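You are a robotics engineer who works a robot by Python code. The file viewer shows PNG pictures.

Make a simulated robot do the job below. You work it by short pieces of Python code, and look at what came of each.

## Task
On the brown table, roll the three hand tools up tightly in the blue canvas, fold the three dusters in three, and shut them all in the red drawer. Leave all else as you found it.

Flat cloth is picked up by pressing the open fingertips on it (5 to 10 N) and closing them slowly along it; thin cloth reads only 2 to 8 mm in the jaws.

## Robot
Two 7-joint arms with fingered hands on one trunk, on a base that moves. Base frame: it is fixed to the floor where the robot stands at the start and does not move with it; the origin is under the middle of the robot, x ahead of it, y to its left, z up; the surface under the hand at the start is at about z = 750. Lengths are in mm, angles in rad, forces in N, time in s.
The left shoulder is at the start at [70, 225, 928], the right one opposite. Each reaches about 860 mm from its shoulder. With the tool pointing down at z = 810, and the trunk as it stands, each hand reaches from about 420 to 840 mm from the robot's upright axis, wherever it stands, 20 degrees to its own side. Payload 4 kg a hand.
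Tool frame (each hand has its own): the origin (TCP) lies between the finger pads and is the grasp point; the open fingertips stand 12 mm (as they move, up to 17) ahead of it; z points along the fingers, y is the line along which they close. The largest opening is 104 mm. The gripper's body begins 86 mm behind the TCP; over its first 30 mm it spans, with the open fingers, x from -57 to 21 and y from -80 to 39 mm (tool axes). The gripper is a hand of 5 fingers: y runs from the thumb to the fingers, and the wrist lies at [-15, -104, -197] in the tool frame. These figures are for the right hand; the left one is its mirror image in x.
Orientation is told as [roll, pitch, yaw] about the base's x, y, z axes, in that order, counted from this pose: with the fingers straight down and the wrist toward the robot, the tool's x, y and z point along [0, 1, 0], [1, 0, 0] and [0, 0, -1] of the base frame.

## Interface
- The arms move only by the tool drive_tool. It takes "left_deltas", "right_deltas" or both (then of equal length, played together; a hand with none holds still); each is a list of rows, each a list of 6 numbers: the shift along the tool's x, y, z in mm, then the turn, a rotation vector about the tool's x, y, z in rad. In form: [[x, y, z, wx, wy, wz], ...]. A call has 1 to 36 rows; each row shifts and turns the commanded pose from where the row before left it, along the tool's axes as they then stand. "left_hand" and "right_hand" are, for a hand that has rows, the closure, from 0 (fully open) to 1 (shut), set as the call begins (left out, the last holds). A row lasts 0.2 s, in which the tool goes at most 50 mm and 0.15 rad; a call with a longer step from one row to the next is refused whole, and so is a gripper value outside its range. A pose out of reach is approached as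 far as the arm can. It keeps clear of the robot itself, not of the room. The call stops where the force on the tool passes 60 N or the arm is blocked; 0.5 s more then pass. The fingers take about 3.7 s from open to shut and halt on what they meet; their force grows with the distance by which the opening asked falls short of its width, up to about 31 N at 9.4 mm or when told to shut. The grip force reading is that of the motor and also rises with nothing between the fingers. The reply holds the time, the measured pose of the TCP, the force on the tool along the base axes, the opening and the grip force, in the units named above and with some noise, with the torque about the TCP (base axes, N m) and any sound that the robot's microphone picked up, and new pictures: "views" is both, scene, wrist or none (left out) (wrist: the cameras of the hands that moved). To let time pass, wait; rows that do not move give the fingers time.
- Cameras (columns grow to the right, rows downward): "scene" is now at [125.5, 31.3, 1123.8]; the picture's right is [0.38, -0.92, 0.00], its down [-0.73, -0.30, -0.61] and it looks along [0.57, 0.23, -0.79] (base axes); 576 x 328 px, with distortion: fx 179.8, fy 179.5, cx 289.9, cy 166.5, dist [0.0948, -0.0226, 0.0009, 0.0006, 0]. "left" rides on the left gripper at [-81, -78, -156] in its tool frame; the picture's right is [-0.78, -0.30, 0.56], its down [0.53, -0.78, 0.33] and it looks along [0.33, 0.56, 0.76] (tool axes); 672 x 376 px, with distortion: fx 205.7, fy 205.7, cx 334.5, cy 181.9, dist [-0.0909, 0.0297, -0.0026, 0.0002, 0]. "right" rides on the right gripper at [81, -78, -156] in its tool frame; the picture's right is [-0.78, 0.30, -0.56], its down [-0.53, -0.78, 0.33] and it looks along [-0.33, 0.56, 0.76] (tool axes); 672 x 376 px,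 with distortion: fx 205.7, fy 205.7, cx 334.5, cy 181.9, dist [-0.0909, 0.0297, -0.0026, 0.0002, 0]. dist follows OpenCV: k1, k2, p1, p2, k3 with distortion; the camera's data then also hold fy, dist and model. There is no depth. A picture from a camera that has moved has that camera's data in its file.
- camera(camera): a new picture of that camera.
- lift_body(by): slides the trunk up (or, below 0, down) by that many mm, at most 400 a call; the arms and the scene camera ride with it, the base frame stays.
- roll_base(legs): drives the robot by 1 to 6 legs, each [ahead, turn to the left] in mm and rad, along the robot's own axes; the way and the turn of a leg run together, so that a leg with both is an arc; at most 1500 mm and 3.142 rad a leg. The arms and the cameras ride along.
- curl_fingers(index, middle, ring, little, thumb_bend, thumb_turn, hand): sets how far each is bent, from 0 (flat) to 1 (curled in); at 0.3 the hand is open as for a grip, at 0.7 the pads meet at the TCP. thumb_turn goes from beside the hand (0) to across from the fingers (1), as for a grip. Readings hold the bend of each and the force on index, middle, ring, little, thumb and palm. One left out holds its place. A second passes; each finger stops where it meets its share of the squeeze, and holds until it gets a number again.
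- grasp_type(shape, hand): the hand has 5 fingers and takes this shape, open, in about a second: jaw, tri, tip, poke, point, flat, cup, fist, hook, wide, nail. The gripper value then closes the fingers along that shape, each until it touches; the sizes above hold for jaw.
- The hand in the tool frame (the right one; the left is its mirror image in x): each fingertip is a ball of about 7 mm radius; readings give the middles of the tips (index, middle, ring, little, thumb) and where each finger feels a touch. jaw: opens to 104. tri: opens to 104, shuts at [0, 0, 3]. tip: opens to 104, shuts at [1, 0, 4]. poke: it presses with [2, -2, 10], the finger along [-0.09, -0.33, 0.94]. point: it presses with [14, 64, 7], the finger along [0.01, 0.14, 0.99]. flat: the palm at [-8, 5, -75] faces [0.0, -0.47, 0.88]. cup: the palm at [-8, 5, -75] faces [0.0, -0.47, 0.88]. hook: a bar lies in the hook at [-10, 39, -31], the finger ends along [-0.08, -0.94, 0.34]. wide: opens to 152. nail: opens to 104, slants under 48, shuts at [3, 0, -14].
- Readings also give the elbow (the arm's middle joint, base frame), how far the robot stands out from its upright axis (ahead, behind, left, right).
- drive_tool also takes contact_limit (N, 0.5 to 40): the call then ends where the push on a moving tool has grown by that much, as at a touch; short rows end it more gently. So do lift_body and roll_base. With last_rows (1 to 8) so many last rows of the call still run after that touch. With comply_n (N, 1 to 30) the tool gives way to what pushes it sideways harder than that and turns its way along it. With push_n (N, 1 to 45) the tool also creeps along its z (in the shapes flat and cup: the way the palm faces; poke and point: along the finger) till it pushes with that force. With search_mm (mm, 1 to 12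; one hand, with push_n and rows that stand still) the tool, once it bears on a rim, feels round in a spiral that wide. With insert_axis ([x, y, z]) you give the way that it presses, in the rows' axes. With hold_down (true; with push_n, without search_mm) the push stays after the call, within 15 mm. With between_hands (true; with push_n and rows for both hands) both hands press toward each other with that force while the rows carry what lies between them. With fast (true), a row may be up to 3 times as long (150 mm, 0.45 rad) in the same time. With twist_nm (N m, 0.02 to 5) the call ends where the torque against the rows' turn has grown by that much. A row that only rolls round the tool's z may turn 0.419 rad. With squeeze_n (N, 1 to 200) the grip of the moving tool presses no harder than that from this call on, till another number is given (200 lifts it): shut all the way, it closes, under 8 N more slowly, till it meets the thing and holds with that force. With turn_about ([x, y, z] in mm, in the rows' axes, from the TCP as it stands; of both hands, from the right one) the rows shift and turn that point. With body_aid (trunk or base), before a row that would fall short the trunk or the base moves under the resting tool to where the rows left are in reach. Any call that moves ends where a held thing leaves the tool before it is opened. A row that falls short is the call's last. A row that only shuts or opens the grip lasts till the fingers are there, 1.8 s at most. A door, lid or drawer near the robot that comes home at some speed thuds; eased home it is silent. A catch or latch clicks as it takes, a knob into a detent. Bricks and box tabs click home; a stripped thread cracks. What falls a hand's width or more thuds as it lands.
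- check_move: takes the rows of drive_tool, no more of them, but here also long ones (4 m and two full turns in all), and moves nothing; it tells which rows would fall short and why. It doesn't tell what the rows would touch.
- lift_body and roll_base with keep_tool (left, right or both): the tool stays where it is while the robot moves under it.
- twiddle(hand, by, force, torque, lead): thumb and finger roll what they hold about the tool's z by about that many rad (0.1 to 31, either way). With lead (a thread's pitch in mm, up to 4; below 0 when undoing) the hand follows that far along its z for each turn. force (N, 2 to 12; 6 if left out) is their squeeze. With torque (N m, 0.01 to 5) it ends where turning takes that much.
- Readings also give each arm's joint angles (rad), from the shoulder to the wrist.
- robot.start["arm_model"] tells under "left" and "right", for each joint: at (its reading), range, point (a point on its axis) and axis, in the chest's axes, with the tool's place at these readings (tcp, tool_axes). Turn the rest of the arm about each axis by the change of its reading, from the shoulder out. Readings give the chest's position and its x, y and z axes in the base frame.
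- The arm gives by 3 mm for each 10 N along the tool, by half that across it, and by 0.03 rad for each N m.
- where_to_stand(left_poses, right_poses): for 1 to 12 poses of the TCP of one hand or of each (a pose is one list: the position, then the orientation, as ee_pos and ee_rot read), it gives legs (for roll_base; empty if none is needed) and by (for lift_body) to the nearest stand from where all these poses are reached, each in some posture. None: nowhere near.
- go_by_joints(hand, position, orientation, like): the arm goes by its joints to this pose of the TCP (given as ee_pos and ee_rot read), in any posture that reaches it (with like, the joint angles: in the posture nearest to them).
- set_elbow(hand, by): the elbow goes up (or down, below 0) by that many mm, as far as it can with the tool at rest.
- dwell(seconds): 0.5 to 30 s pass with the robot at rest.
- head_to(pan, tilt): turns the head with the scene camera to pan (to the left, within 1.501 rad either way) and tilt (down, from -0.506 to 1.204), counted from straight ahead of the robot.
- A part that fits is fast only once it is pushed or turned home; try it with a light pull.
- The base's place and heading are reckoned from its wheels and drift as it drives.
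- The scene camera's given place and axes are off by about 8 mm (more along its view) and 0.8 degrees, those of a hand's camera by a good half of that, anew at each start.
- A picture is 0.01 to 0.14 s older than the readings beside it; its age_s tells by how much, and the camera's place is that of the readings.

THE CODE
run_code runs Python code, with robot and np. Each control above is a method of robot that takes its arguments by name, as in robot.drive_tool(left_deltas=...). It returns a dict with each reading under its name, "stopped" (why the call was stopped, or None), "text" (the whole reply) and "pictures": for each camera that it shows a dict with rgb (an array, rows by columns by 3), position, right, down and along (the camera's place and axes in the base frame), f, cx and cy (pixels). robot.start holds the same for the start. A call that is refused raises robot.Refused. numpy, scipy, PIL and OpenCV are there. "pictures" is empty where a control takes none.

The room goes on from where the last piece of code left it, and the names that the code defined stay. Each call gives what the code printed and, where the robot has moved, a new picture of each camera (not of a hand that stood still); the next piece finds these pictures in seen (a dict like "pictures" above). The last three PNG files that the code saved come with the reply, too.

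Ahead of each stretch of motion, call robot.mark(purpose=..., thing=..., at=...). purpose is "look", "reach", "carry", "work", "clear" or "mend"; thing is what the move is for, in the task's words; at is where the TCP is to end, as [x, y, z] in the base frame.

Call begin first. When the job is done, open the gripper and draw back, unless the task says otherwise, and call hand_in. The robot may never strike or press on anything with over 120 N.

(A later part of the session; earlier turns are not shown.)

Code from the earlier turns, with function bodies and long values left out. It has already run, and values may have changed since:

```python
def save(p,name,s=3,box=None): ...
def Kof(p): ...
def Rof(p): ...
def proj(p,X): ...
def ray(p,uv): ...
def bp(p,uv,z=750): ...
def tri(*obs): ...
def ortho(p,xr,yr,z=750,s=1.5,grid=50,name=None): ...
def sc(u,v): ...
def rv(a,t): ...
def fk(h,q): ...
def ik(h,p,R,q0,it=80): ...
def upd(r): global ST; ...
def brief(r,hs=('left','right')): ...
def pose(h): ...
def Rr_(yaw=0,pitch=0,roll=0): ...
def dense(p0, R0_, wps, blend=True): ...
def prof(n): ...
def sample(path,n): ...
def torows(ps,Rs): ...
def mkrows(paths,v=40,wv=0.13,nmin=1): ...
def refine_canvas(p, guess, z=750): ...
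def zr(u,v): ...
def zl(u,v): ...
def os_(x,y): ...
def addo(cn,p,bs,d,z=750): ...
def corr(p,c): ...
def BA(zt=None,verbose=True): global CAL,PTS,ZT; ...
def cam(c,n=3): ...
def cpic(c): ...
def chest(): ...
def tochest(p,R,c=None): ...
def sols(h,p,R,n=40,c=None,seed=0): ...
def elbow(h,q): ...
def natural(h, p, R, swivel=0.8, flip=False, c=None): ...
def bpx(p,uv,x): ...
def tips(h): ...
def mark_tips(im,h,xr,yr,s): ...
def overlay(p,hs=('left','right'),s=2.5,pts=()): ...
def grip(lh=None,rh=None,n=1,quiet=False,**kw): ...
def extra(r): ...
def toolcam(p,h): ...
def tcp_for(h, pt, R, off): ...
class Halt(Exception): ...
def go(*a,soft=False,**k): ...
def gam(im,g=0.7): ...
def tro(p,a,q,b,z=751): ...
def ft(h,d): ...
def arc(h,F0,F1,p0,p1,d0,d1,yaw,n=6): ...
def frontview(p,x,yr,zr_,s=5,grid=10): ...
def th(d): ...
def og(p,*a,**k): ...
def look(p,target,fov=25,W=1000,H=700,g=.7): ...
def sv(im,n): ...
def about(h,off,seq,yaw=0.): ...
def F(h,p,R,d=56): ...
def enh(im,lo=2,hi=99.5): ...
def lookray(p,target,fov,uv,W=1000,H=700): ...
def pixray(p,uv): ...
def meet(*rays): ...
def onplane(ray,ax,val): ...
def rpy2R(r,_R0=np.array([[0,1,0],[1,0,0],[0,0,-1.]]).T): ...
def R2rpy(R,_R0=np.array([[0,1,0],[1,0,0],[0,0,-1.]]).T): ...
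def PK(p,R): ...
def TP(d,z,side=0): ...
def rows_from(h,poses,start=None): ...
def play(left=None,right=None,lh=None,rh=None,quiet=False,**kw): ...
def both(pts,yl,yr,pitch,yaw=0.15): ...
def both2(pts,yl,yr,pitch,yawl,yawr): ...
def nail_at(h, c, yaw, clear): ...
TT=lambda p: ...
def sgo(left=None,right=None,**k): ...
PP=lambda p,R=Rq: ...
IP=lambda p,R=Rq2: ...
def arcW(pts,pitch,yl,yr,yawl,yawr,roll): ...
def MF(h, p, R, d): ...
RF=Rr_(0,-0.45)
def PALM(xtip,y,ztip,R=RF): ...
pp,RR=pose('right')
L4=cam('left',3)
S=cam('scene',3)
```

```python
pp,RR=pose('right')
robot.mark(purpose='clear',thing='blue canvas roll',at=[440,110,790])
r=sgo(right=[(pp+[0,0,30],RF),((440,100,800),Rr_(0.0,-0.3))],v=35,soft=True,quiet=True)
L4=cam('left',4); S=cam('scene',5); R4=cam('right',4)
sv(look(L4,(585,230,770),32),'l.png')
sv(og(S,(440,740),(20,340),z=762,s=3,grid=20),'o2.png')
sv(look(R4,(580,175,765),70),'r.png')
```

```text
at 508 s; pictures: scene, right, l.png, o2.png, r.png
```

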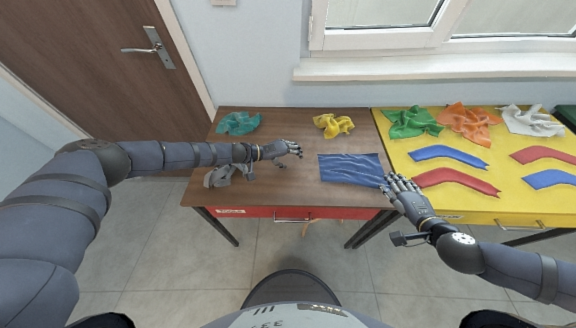

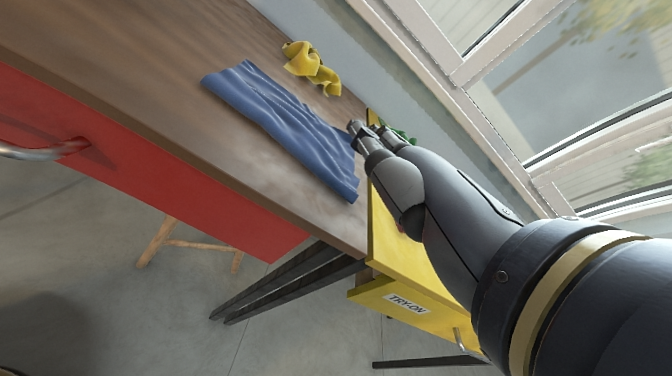

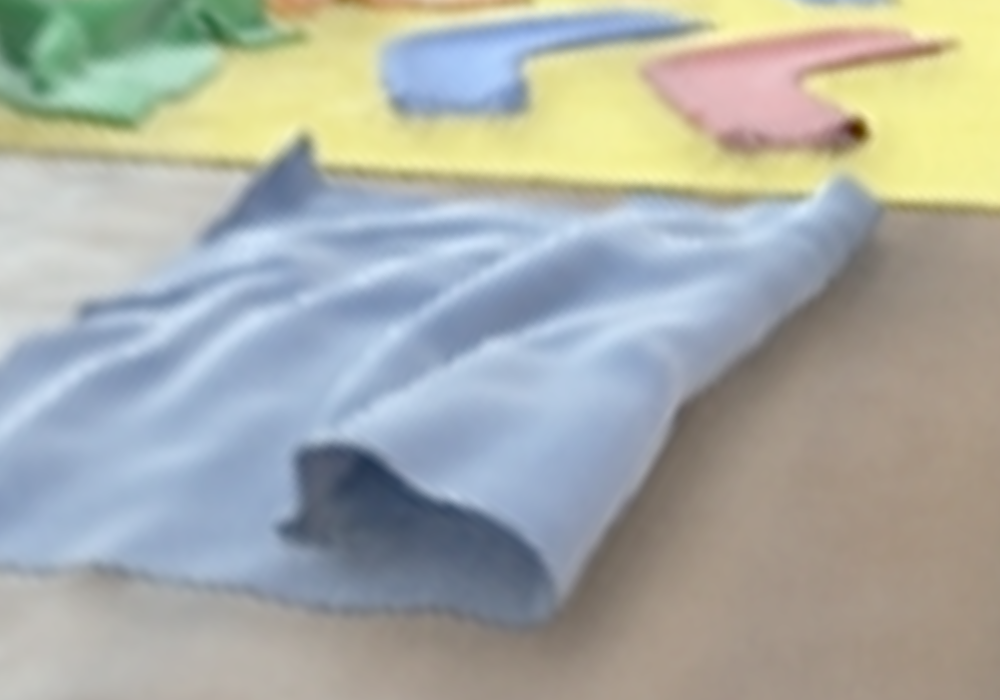

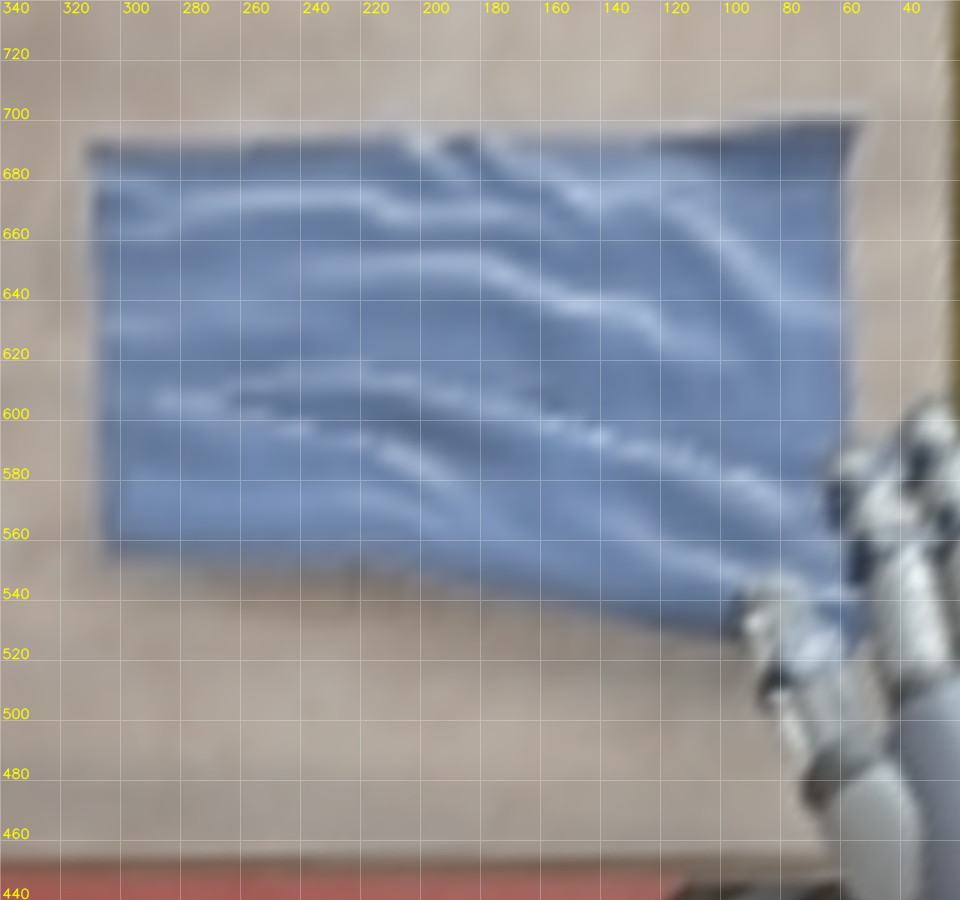

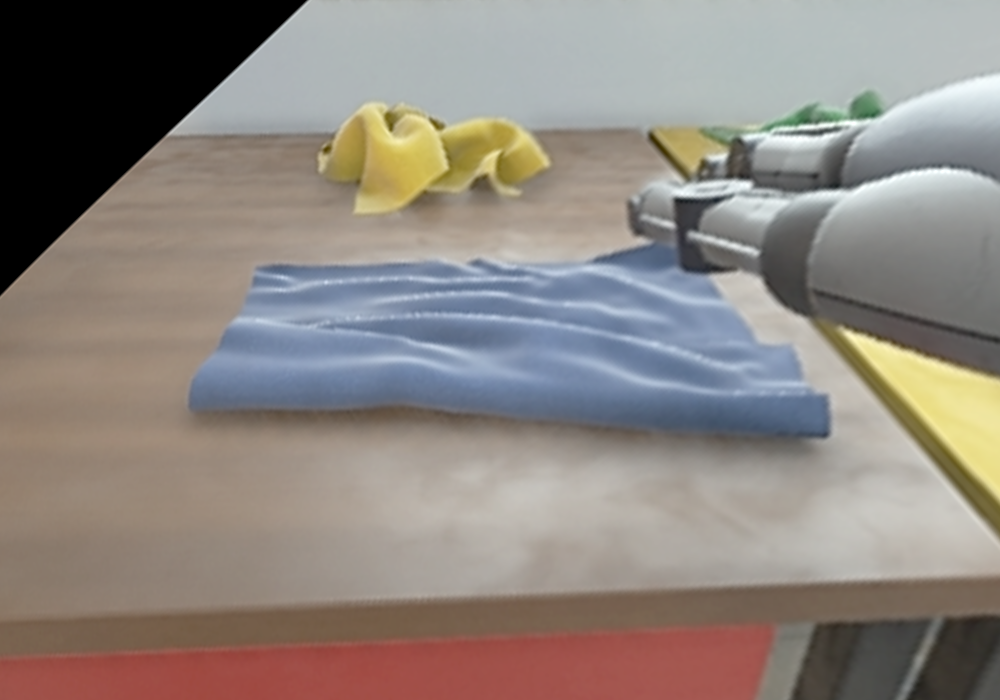

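```python
W=[((715,345,800),Rr_(-1.9,-0.55))]
robot.mark(purpose='look',thing='blue canvas roll',at=[715,345,800])
r=sgo(left=W,v=40,soft=True,quiet=True)
L4=cam('left',5); print(L4['position'])
sv(look(L4,(595,200,762),45,g=.6),'l.png')
```

```text
left hand would fall short: row 4, 5, 6, 7 (row 4: the arm is stretched; short by 7.0 mm and 0.035 rad; no clear posture reaches the last pose from here; it does with the base 100.0 mm ahead and 0.0 to the left and the trunk moved by -150.0; with body_aid the robot looks for a place from which the rows are in reach)
Traceback (most recent call last):
  File "code139", line 3, in <module>
    r=sgo(left=W,v=40,soft=True,quiet=True)
  File "code118", line 6, in sgo
    print(c['text'].split('\n')[0]); raise Halt('not in reach')
                                     ^^^^^^^^^^^^^^^^^^^^^^^^^^
Halt: not in reach
at 508 s; pictures: scene
```

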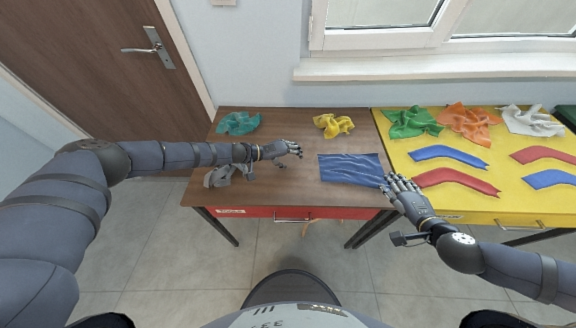

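```python
robot.mark(purpose='reach',thing='blue canvas roll',at=[680,130,800])
W=[((560,100,840),Rr_(0,-0.05)),((690,110,800),Rr_(-0.15,0.35))]
r=upd(robot.grasp_type(shape='jaw',hand='right'))
r=sgo(right=W,v=30,rh=0.88,soft=True,quiet=True)
R4=cam('right',5); print(R4['position'])
sv(look(R4,(590,180,762),90,g=.6),'r.png')
sv(og(R4,(490,720),(30,330),z=762,s=3.5,grid=20),'o2.png')
```

```text
[681.75324667 198.31160129 978.42879884]
at 513 s; pictures: scene, right, r.png, o2.png
```

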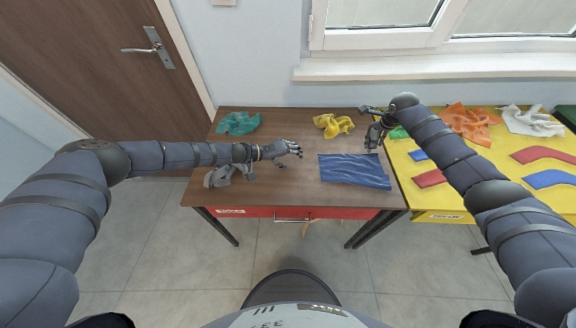

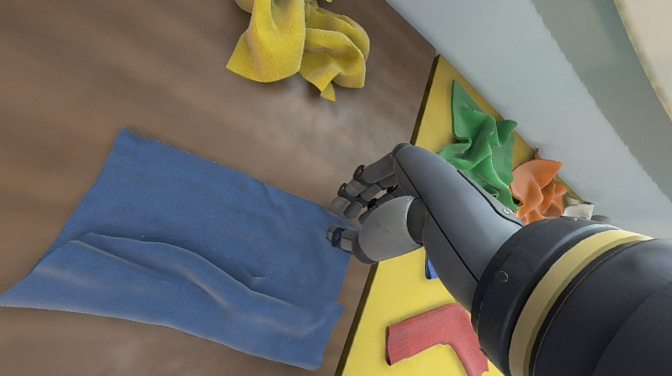

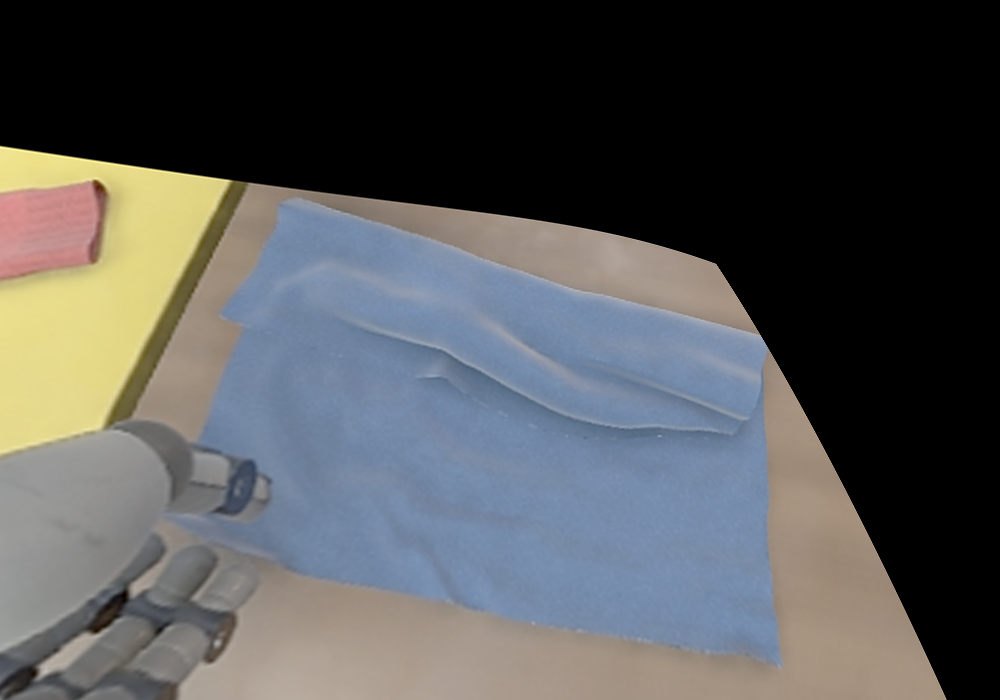

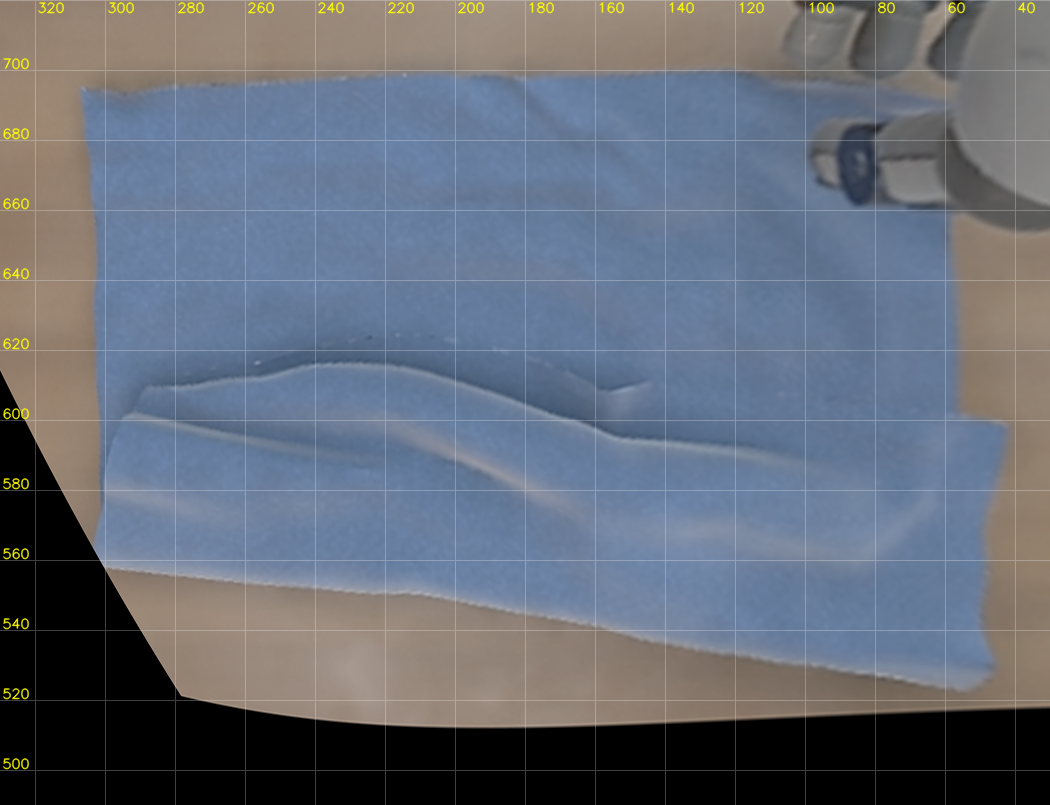

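```python
RL=Rr_(-0.2,0.0,-0.1); RRr=Rr_(0.1,0.0,0.1)
robot.mark(purpose='reach',thing='blue canvas far corners',at=[680,292,765])
r=sgo(left=[((660,360,820),Rr_(-0.7,-0.3)),((678,293,800),RL)],right=[((682,70,800),RRr)],v=35,lh=0.62,rh=0.62,soft=True,quiet=True)
L4=cam('left',4); R4=cam('right',4)
sv(look(L4,(685,285,755),40,g=.6),'l.png')
sv(look(R4,(690,75,757),40,g=.6),'r.png')
im=og(R4,(600,740),(20,330),z=753,s=3.5,grid=20); mark_tips(im,'right',(600,740),(20,330),3.5); mark_tips(im,'left',(600,740),(20,330),3.5); sv(im,'o2.png')
```

```text
at 515 s; pictures: scene, right, left, l.png, r.png, o2.png
```

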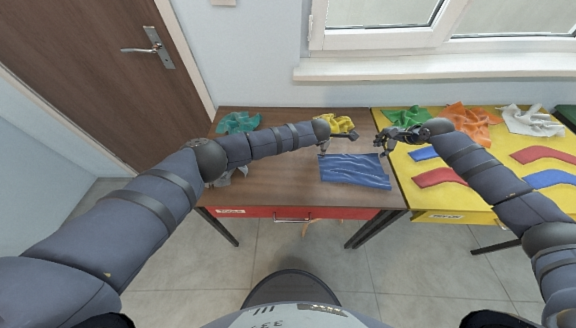

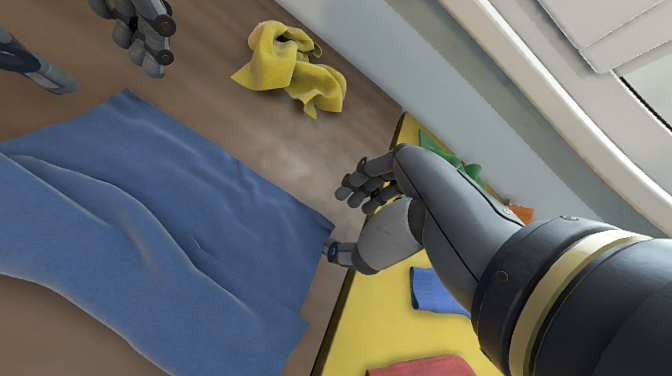

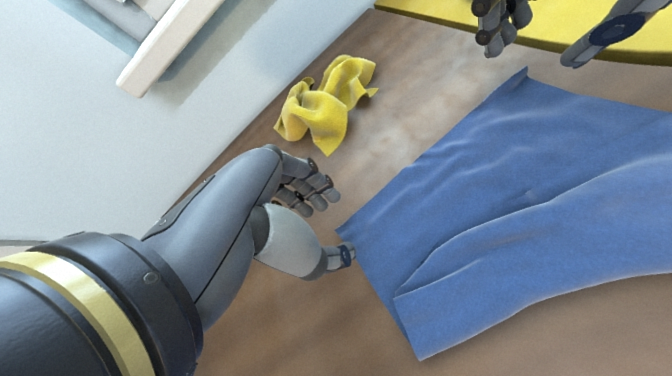

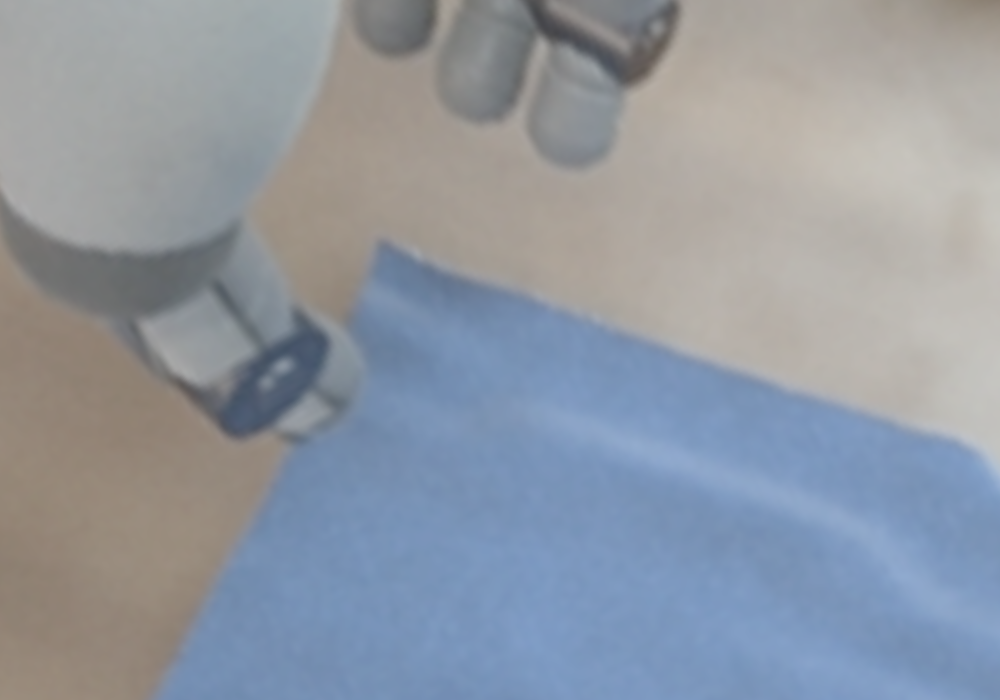

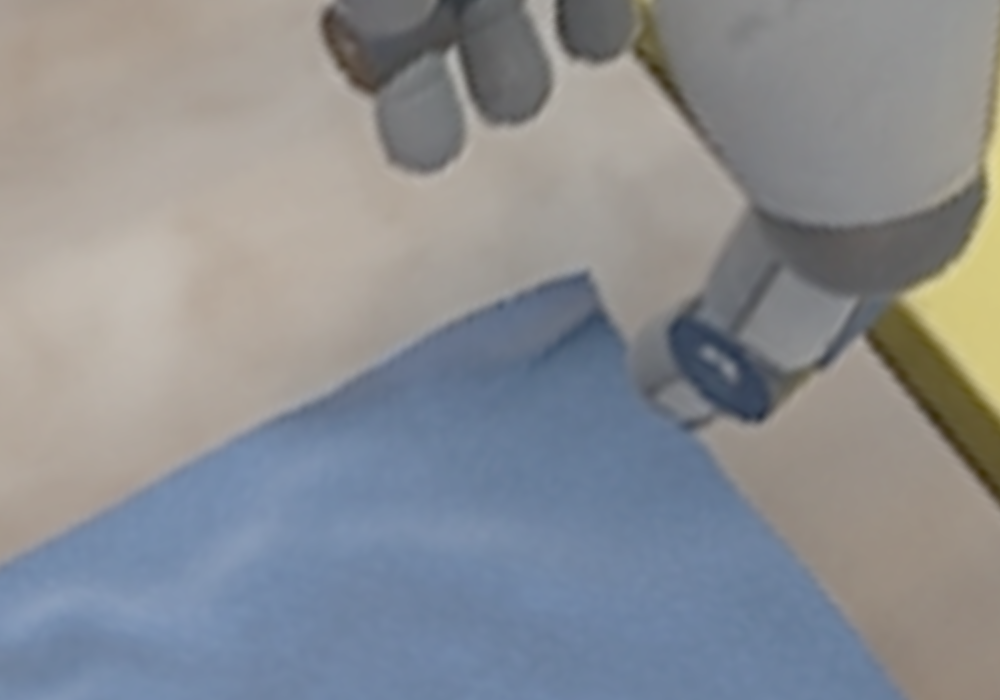

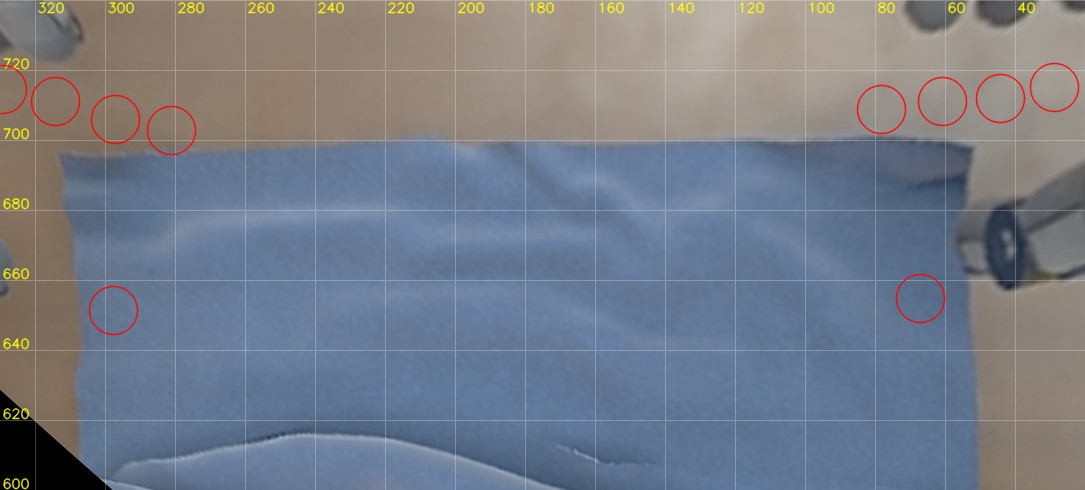

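```python
RL=Rr_(-0.15,0.0,-0.05); RRr=Rr_(0.1,0.0,0.05)
r=sgo(left=[((684,292,780),RL),((684,292,764),RL)],right=[((685,72,780),RRr),((685,72,764),RRr)],v=9,lh=0.76,rh=0.76,quiet=True)
r=go(left=[((684,292,761.5),RL)],right=[((685,72,761.5),RRr)],nmin=3,push_n=4,quiet=True)
print(tips('left').round(0),tips('right').round(0))
r=grip(lh=1.0,rh=1.0,n=6,push_n=4,squeeze_n=14)
L4=cam('left',3); R4=cam('right',3)
sv(look(L4,(685,285,760),40,g=.6),'l.png')
sv(look(R4,(686,78,760),40,g=.6),'r.png')
```

```text
[[704. 283. 759.]
 [705. 299. 757.]
 [708. 316. 761.]
 [712. 332. 772.]
 [664. 295. 759.]] [[703.  81. 758.]
 [705.  64. 757.]
 [708.  47. 760.]
 [711.  32. 771.]
 [666.  71. 759.]]
t=520.8 stop=None
  left p=[683.2, 291.9, 763.7] rot=[-0.054, -0.007, -0.152] F=[1.2, 0.5, 5.1] w=0.0 g=14.2 ff=[0.0, 2.3, 0.1, 0.0, 0.1, 0.0]
  right p=[684.1, 72.3, 761.5] rot=[0.045, 0.0, 0.103] F=[-0.5, -0.2, 3.4] w=0.0 g=13.8 ff=[0.0, 0.1, 0.0, 0.0, 0.8, 0.0]
   >> left_mean force: [1.56, 0.07, 4.68]
   >> left_touch: [-, [15.7, -0.5, 12.9], -, -, -]
   >> right_mean force: [-0.93, -0.17, 3.41]
   >> right_touch: [-, -, -, -, [2.1, -11.2, 11.4]]
at 524 s; pictures: scene, right, left, l.png, r.png
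```

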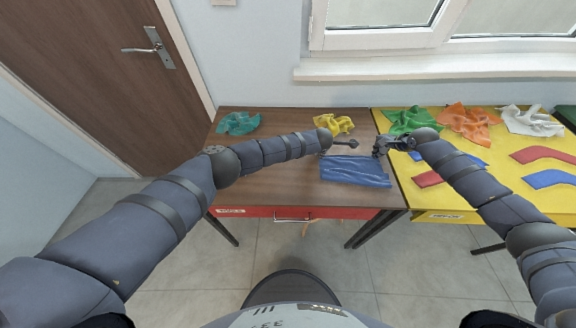

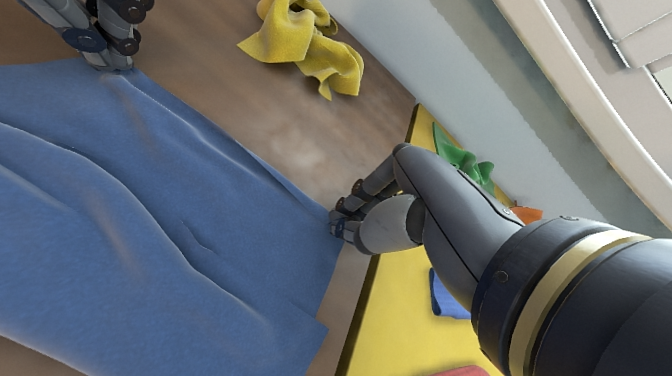

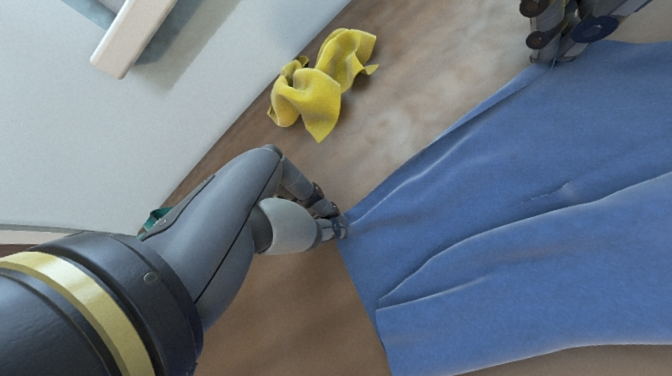

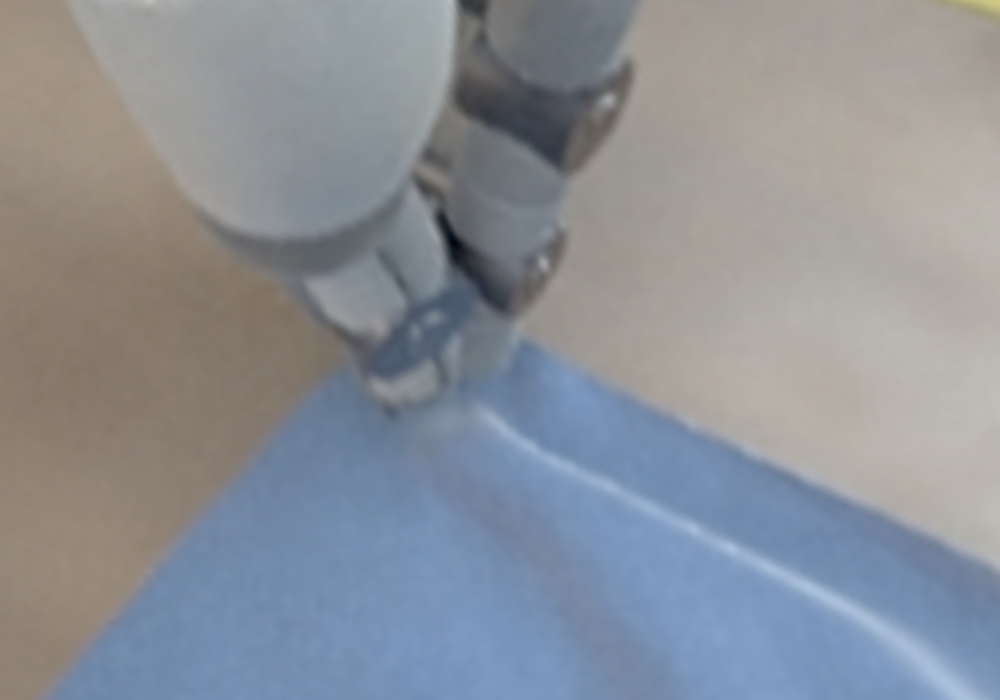

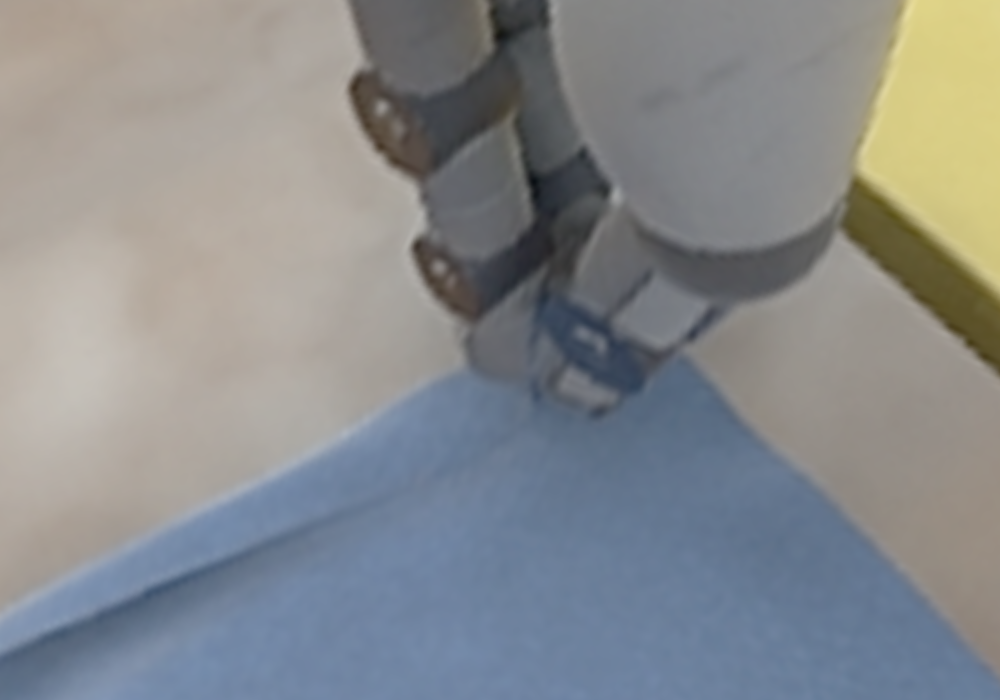

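```python
robot.mark(purpose='work',thing='blue canvas',at=[678,292,795])
r=sgo(left=[((678,293,795),RL)],right=[((678,71,795),RRr)],v=9,soft=True)
L4=cam('left',3); R4=cam('right',3)
sv(look(L4,(650,220,770),75,g=.6),'l.png')
sv(look(R4,(650,140,770),75,g=.6),'r.png')
```

```text
t=526.0 stop=None
  left p=[678.7, 293.9, 792.9] rot=[-0.045, 0.005, -0.141] F=[1.2, -0.5, 0.8] w=0.0 g=13.5 ff=[0.1, 0.1, 0.0, 0.0, 0.0, 0.1]
  right p=[678.7, 70.3, 791.6] rot=[0.052, 0.004, 0.103] F=[-1.9, -1.6, 0.4] w=0.0 g=13.9 ff=[0.0, 0.1, 0.1, 0.0, 0.0, 0.0]
at 526 s; pictures: scene, right, left, l.png, r.png
```

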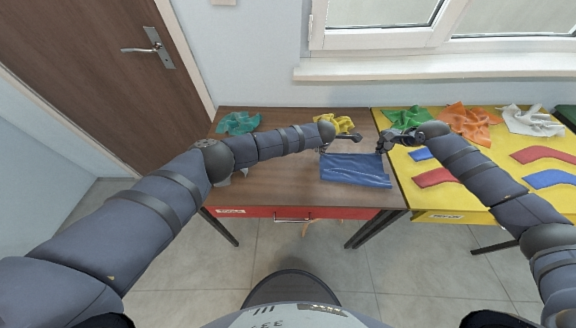

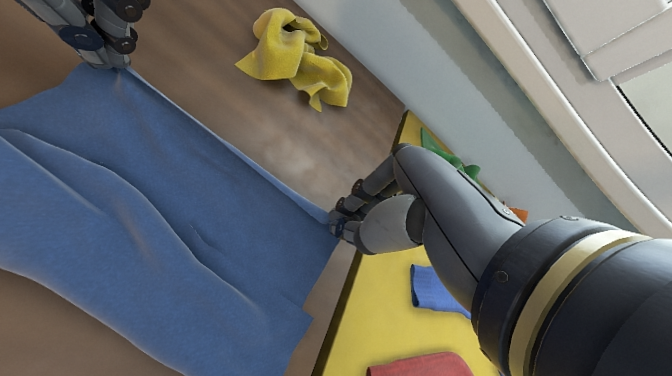

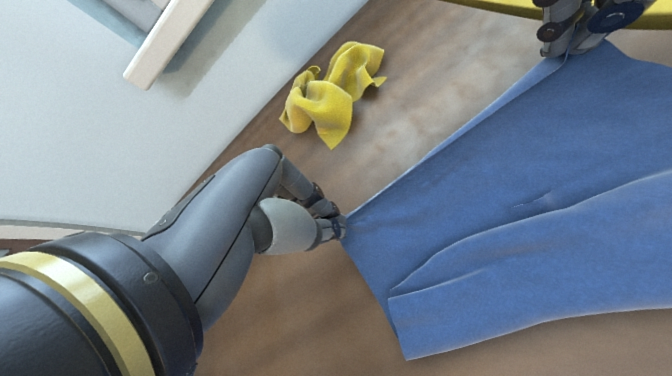

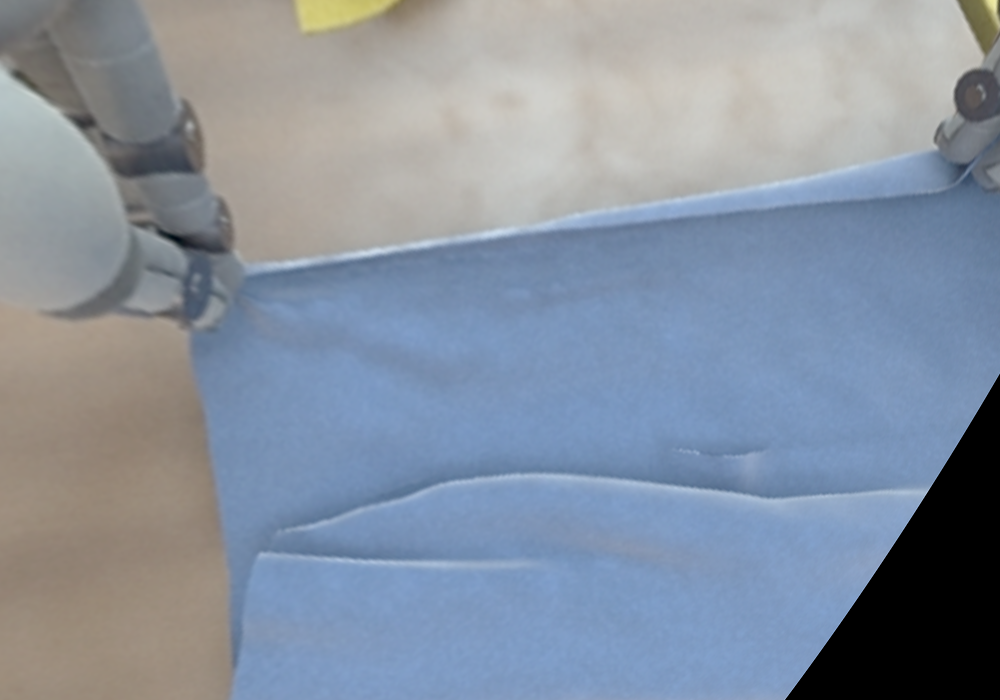

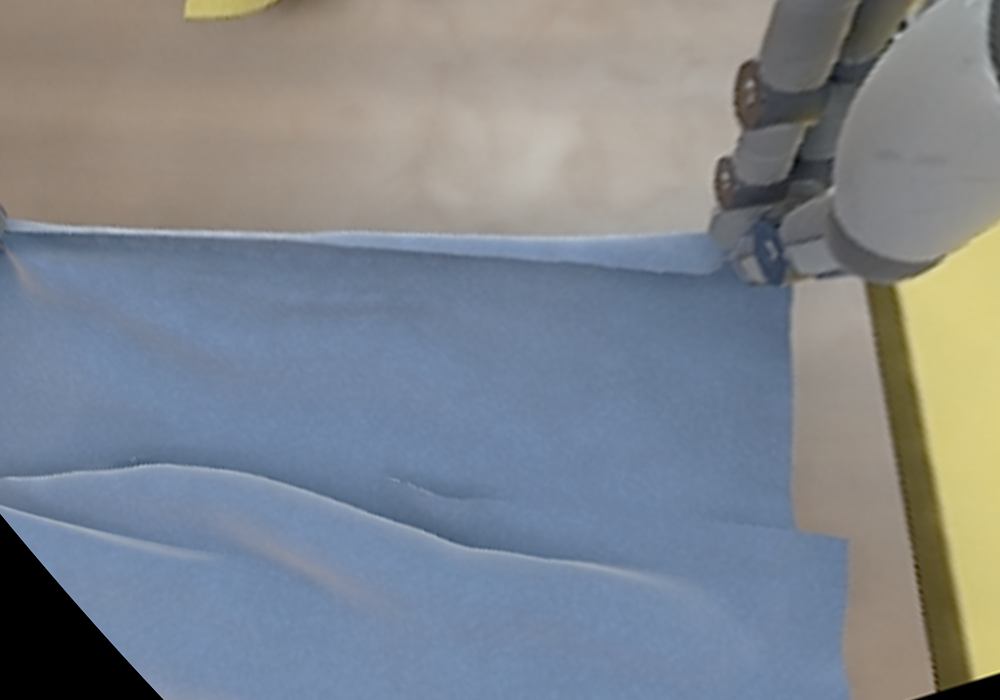

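```python
print(pose('left'), pose('right'))
```

```text
(array([678.7, 293.9, 792.9]), array([[ 0.1401683 ,  0.99006358, -0.01126721],
       [ 0.98910528, -0.1405315 , -0.04383643],
       [-0.04498425, -0.00499998, -0.99897518]])) (array([678.7,  70.3, 791.6]), array([[-0.10247219,  0.99469223, -0.00931754],
       [ 0.99337703,  0.10281715,  0.05129039],
       [ 0.05197615, -0.00399999, -0.99864032]]))
at 526 s; pictures: none, as the robot has not moved
```

```python
ps=cam('scene');pl=cam('left');pr=cam('right')
save(gam(ps['rgb'],.7),'s.png',2.5);save(gam(pl['rgb'],.7),'l.png',2);save(gam(pr['rgb'],.7),'r.png',2)
```

```text
at 526 s; pictures: s.png, l.png, r.png
```

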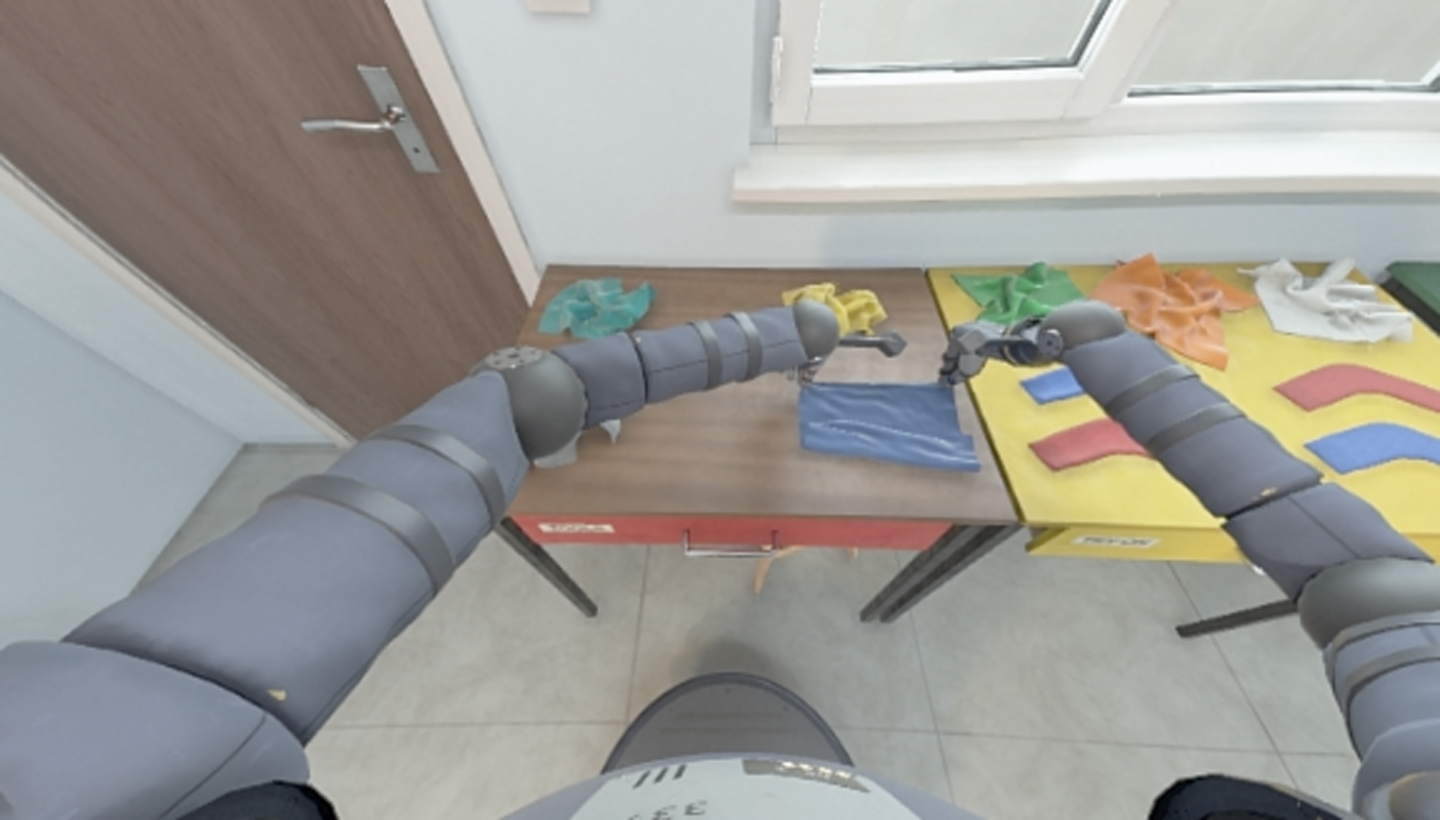

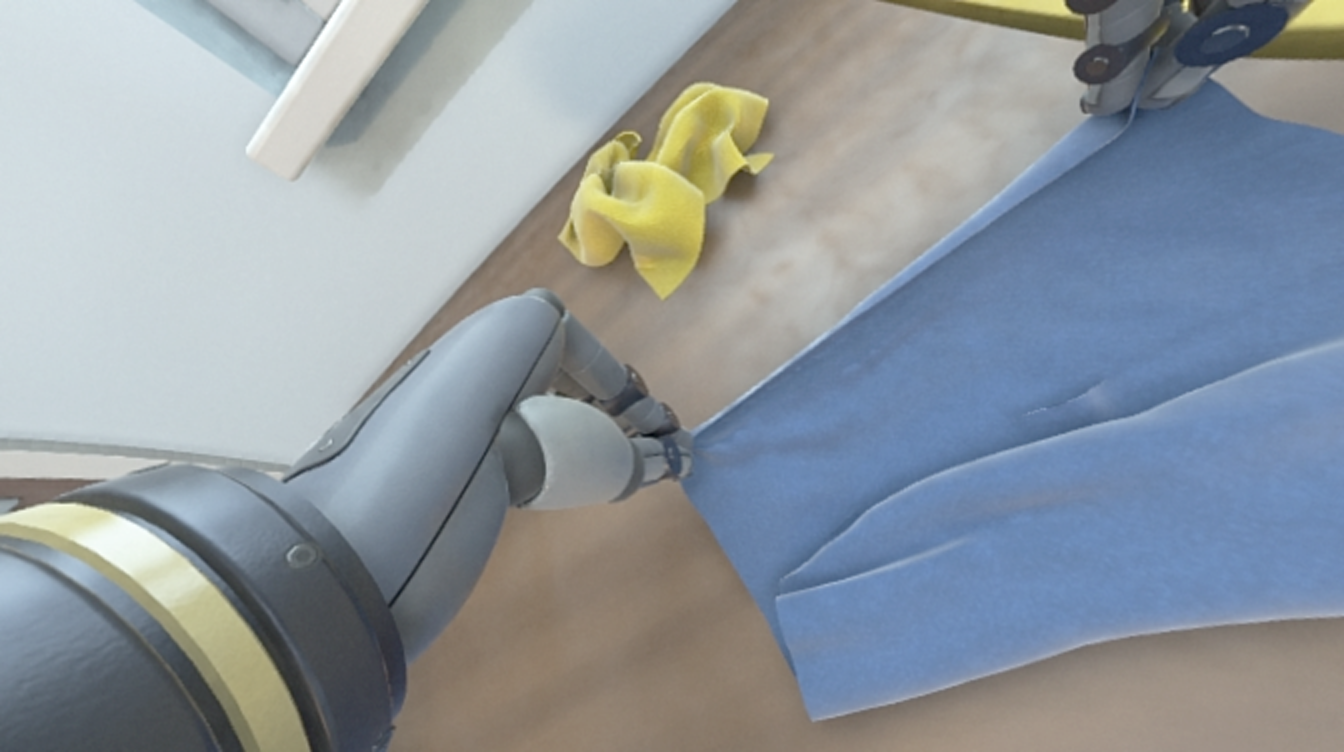

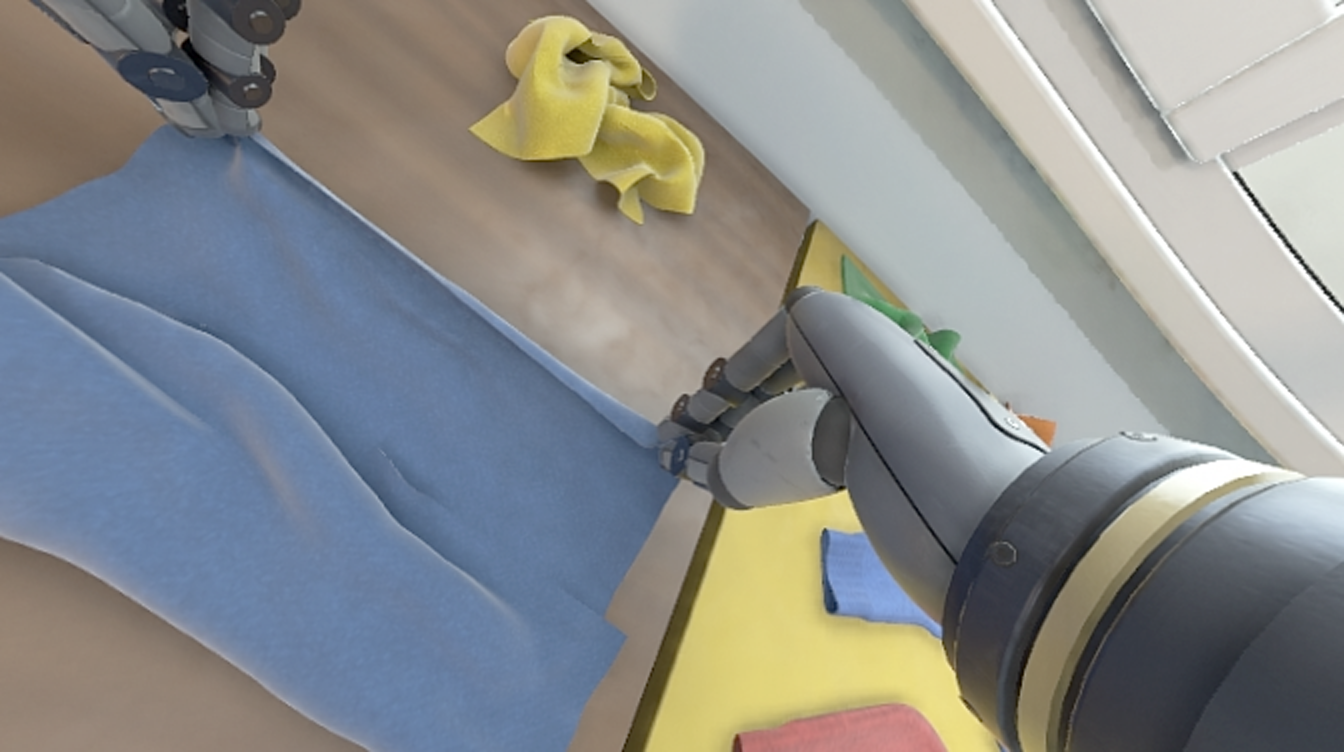

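```python
a=og(pl,(460,740),(10,350),755,2.2,20);b=og(pr,(460,740),(10,350),755,2.2,20)
sv(np.hstack([a,b]),'o.png')
sv(og(ps,(440,760),(0,400),755,2.5,20),'o2.png')
```

```text
at 526 s; pictures: o.png, o2.png
```

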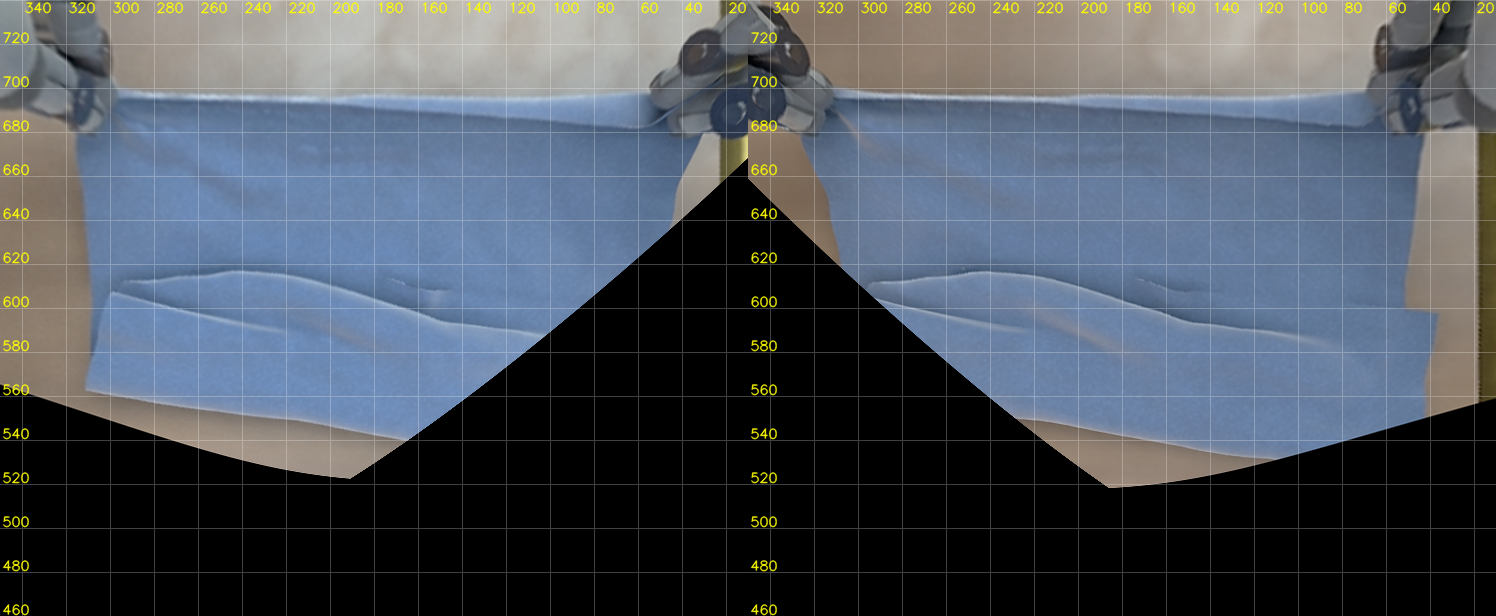

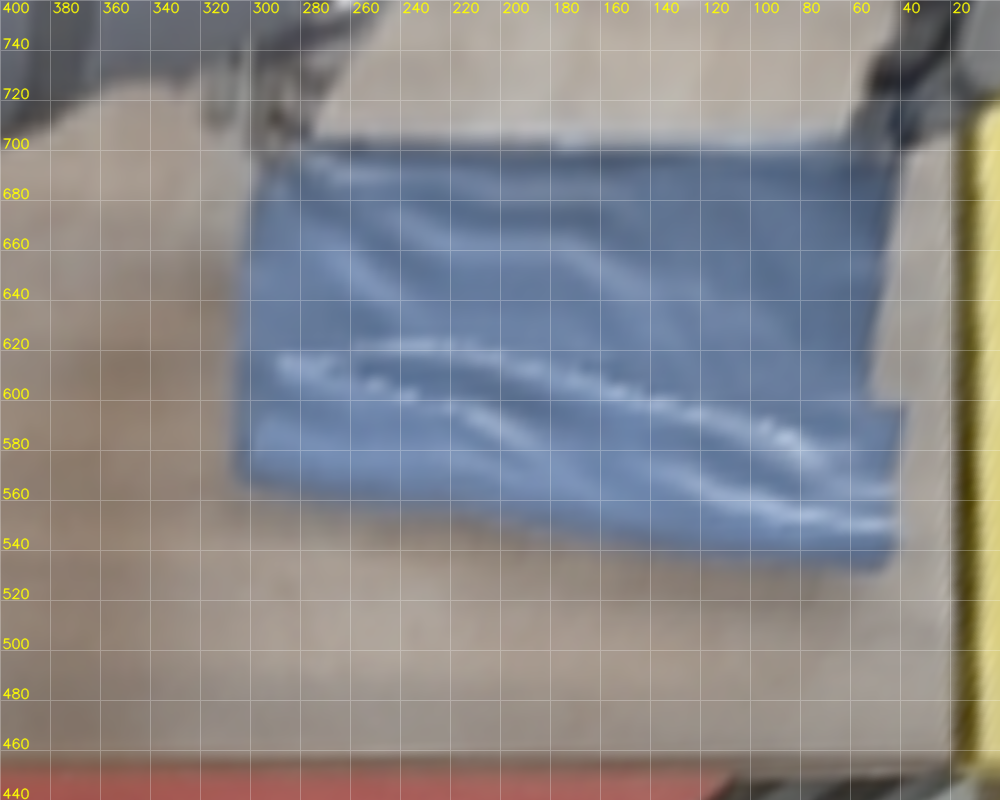

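```python
robot.mark(purpose='work',thing='blue canvas',at=[645,182,850])
A=arcW([(668,820),(645,850)],0,294,70.3,-0.15,0.1,0.05)
r=sgo(**A,v=12)
def view(z=762,xr=(480,720),yr=(10,350)):
    global pl,pr,ps
    ps=cam('scene');pl=cam('left');pr=cam('right')
    sv(np.hstack([og(pl,xr,yr,z,2.2,20),og(pr,xr,yr,z,2.2,20)]),'o.png')
view()
sv(np.hstack([look(pl,(590,190,765),75,750,600),look(pr,(590,170,765),75,750,600)]),'l.png')
sv(look(ps,(580,180,770),40),'s.png')
```

```text
t=528.0 stop=None
  left p=[644.5, 293.0, 849.9] rot=[-0.054, 0.003, -0.152] F=[1.3, 0.1, -1.2] w=0.0 g=14.3 ff=[0.0, 0.0, 0.0, 0.1, 0.1, 0.1]
  right p=[644.5, 70.4, 849.4] rot=[0.052, -0.003, 0.094] F=[-1.4, 0.4, -0.9] w=0.0 g=14.2 ff=[0.1, 0.1, 0.0, 0.0, 0.0, 0.0]
at 528 s; pictures: scene, right, left, o.png, l.png, s.png
```

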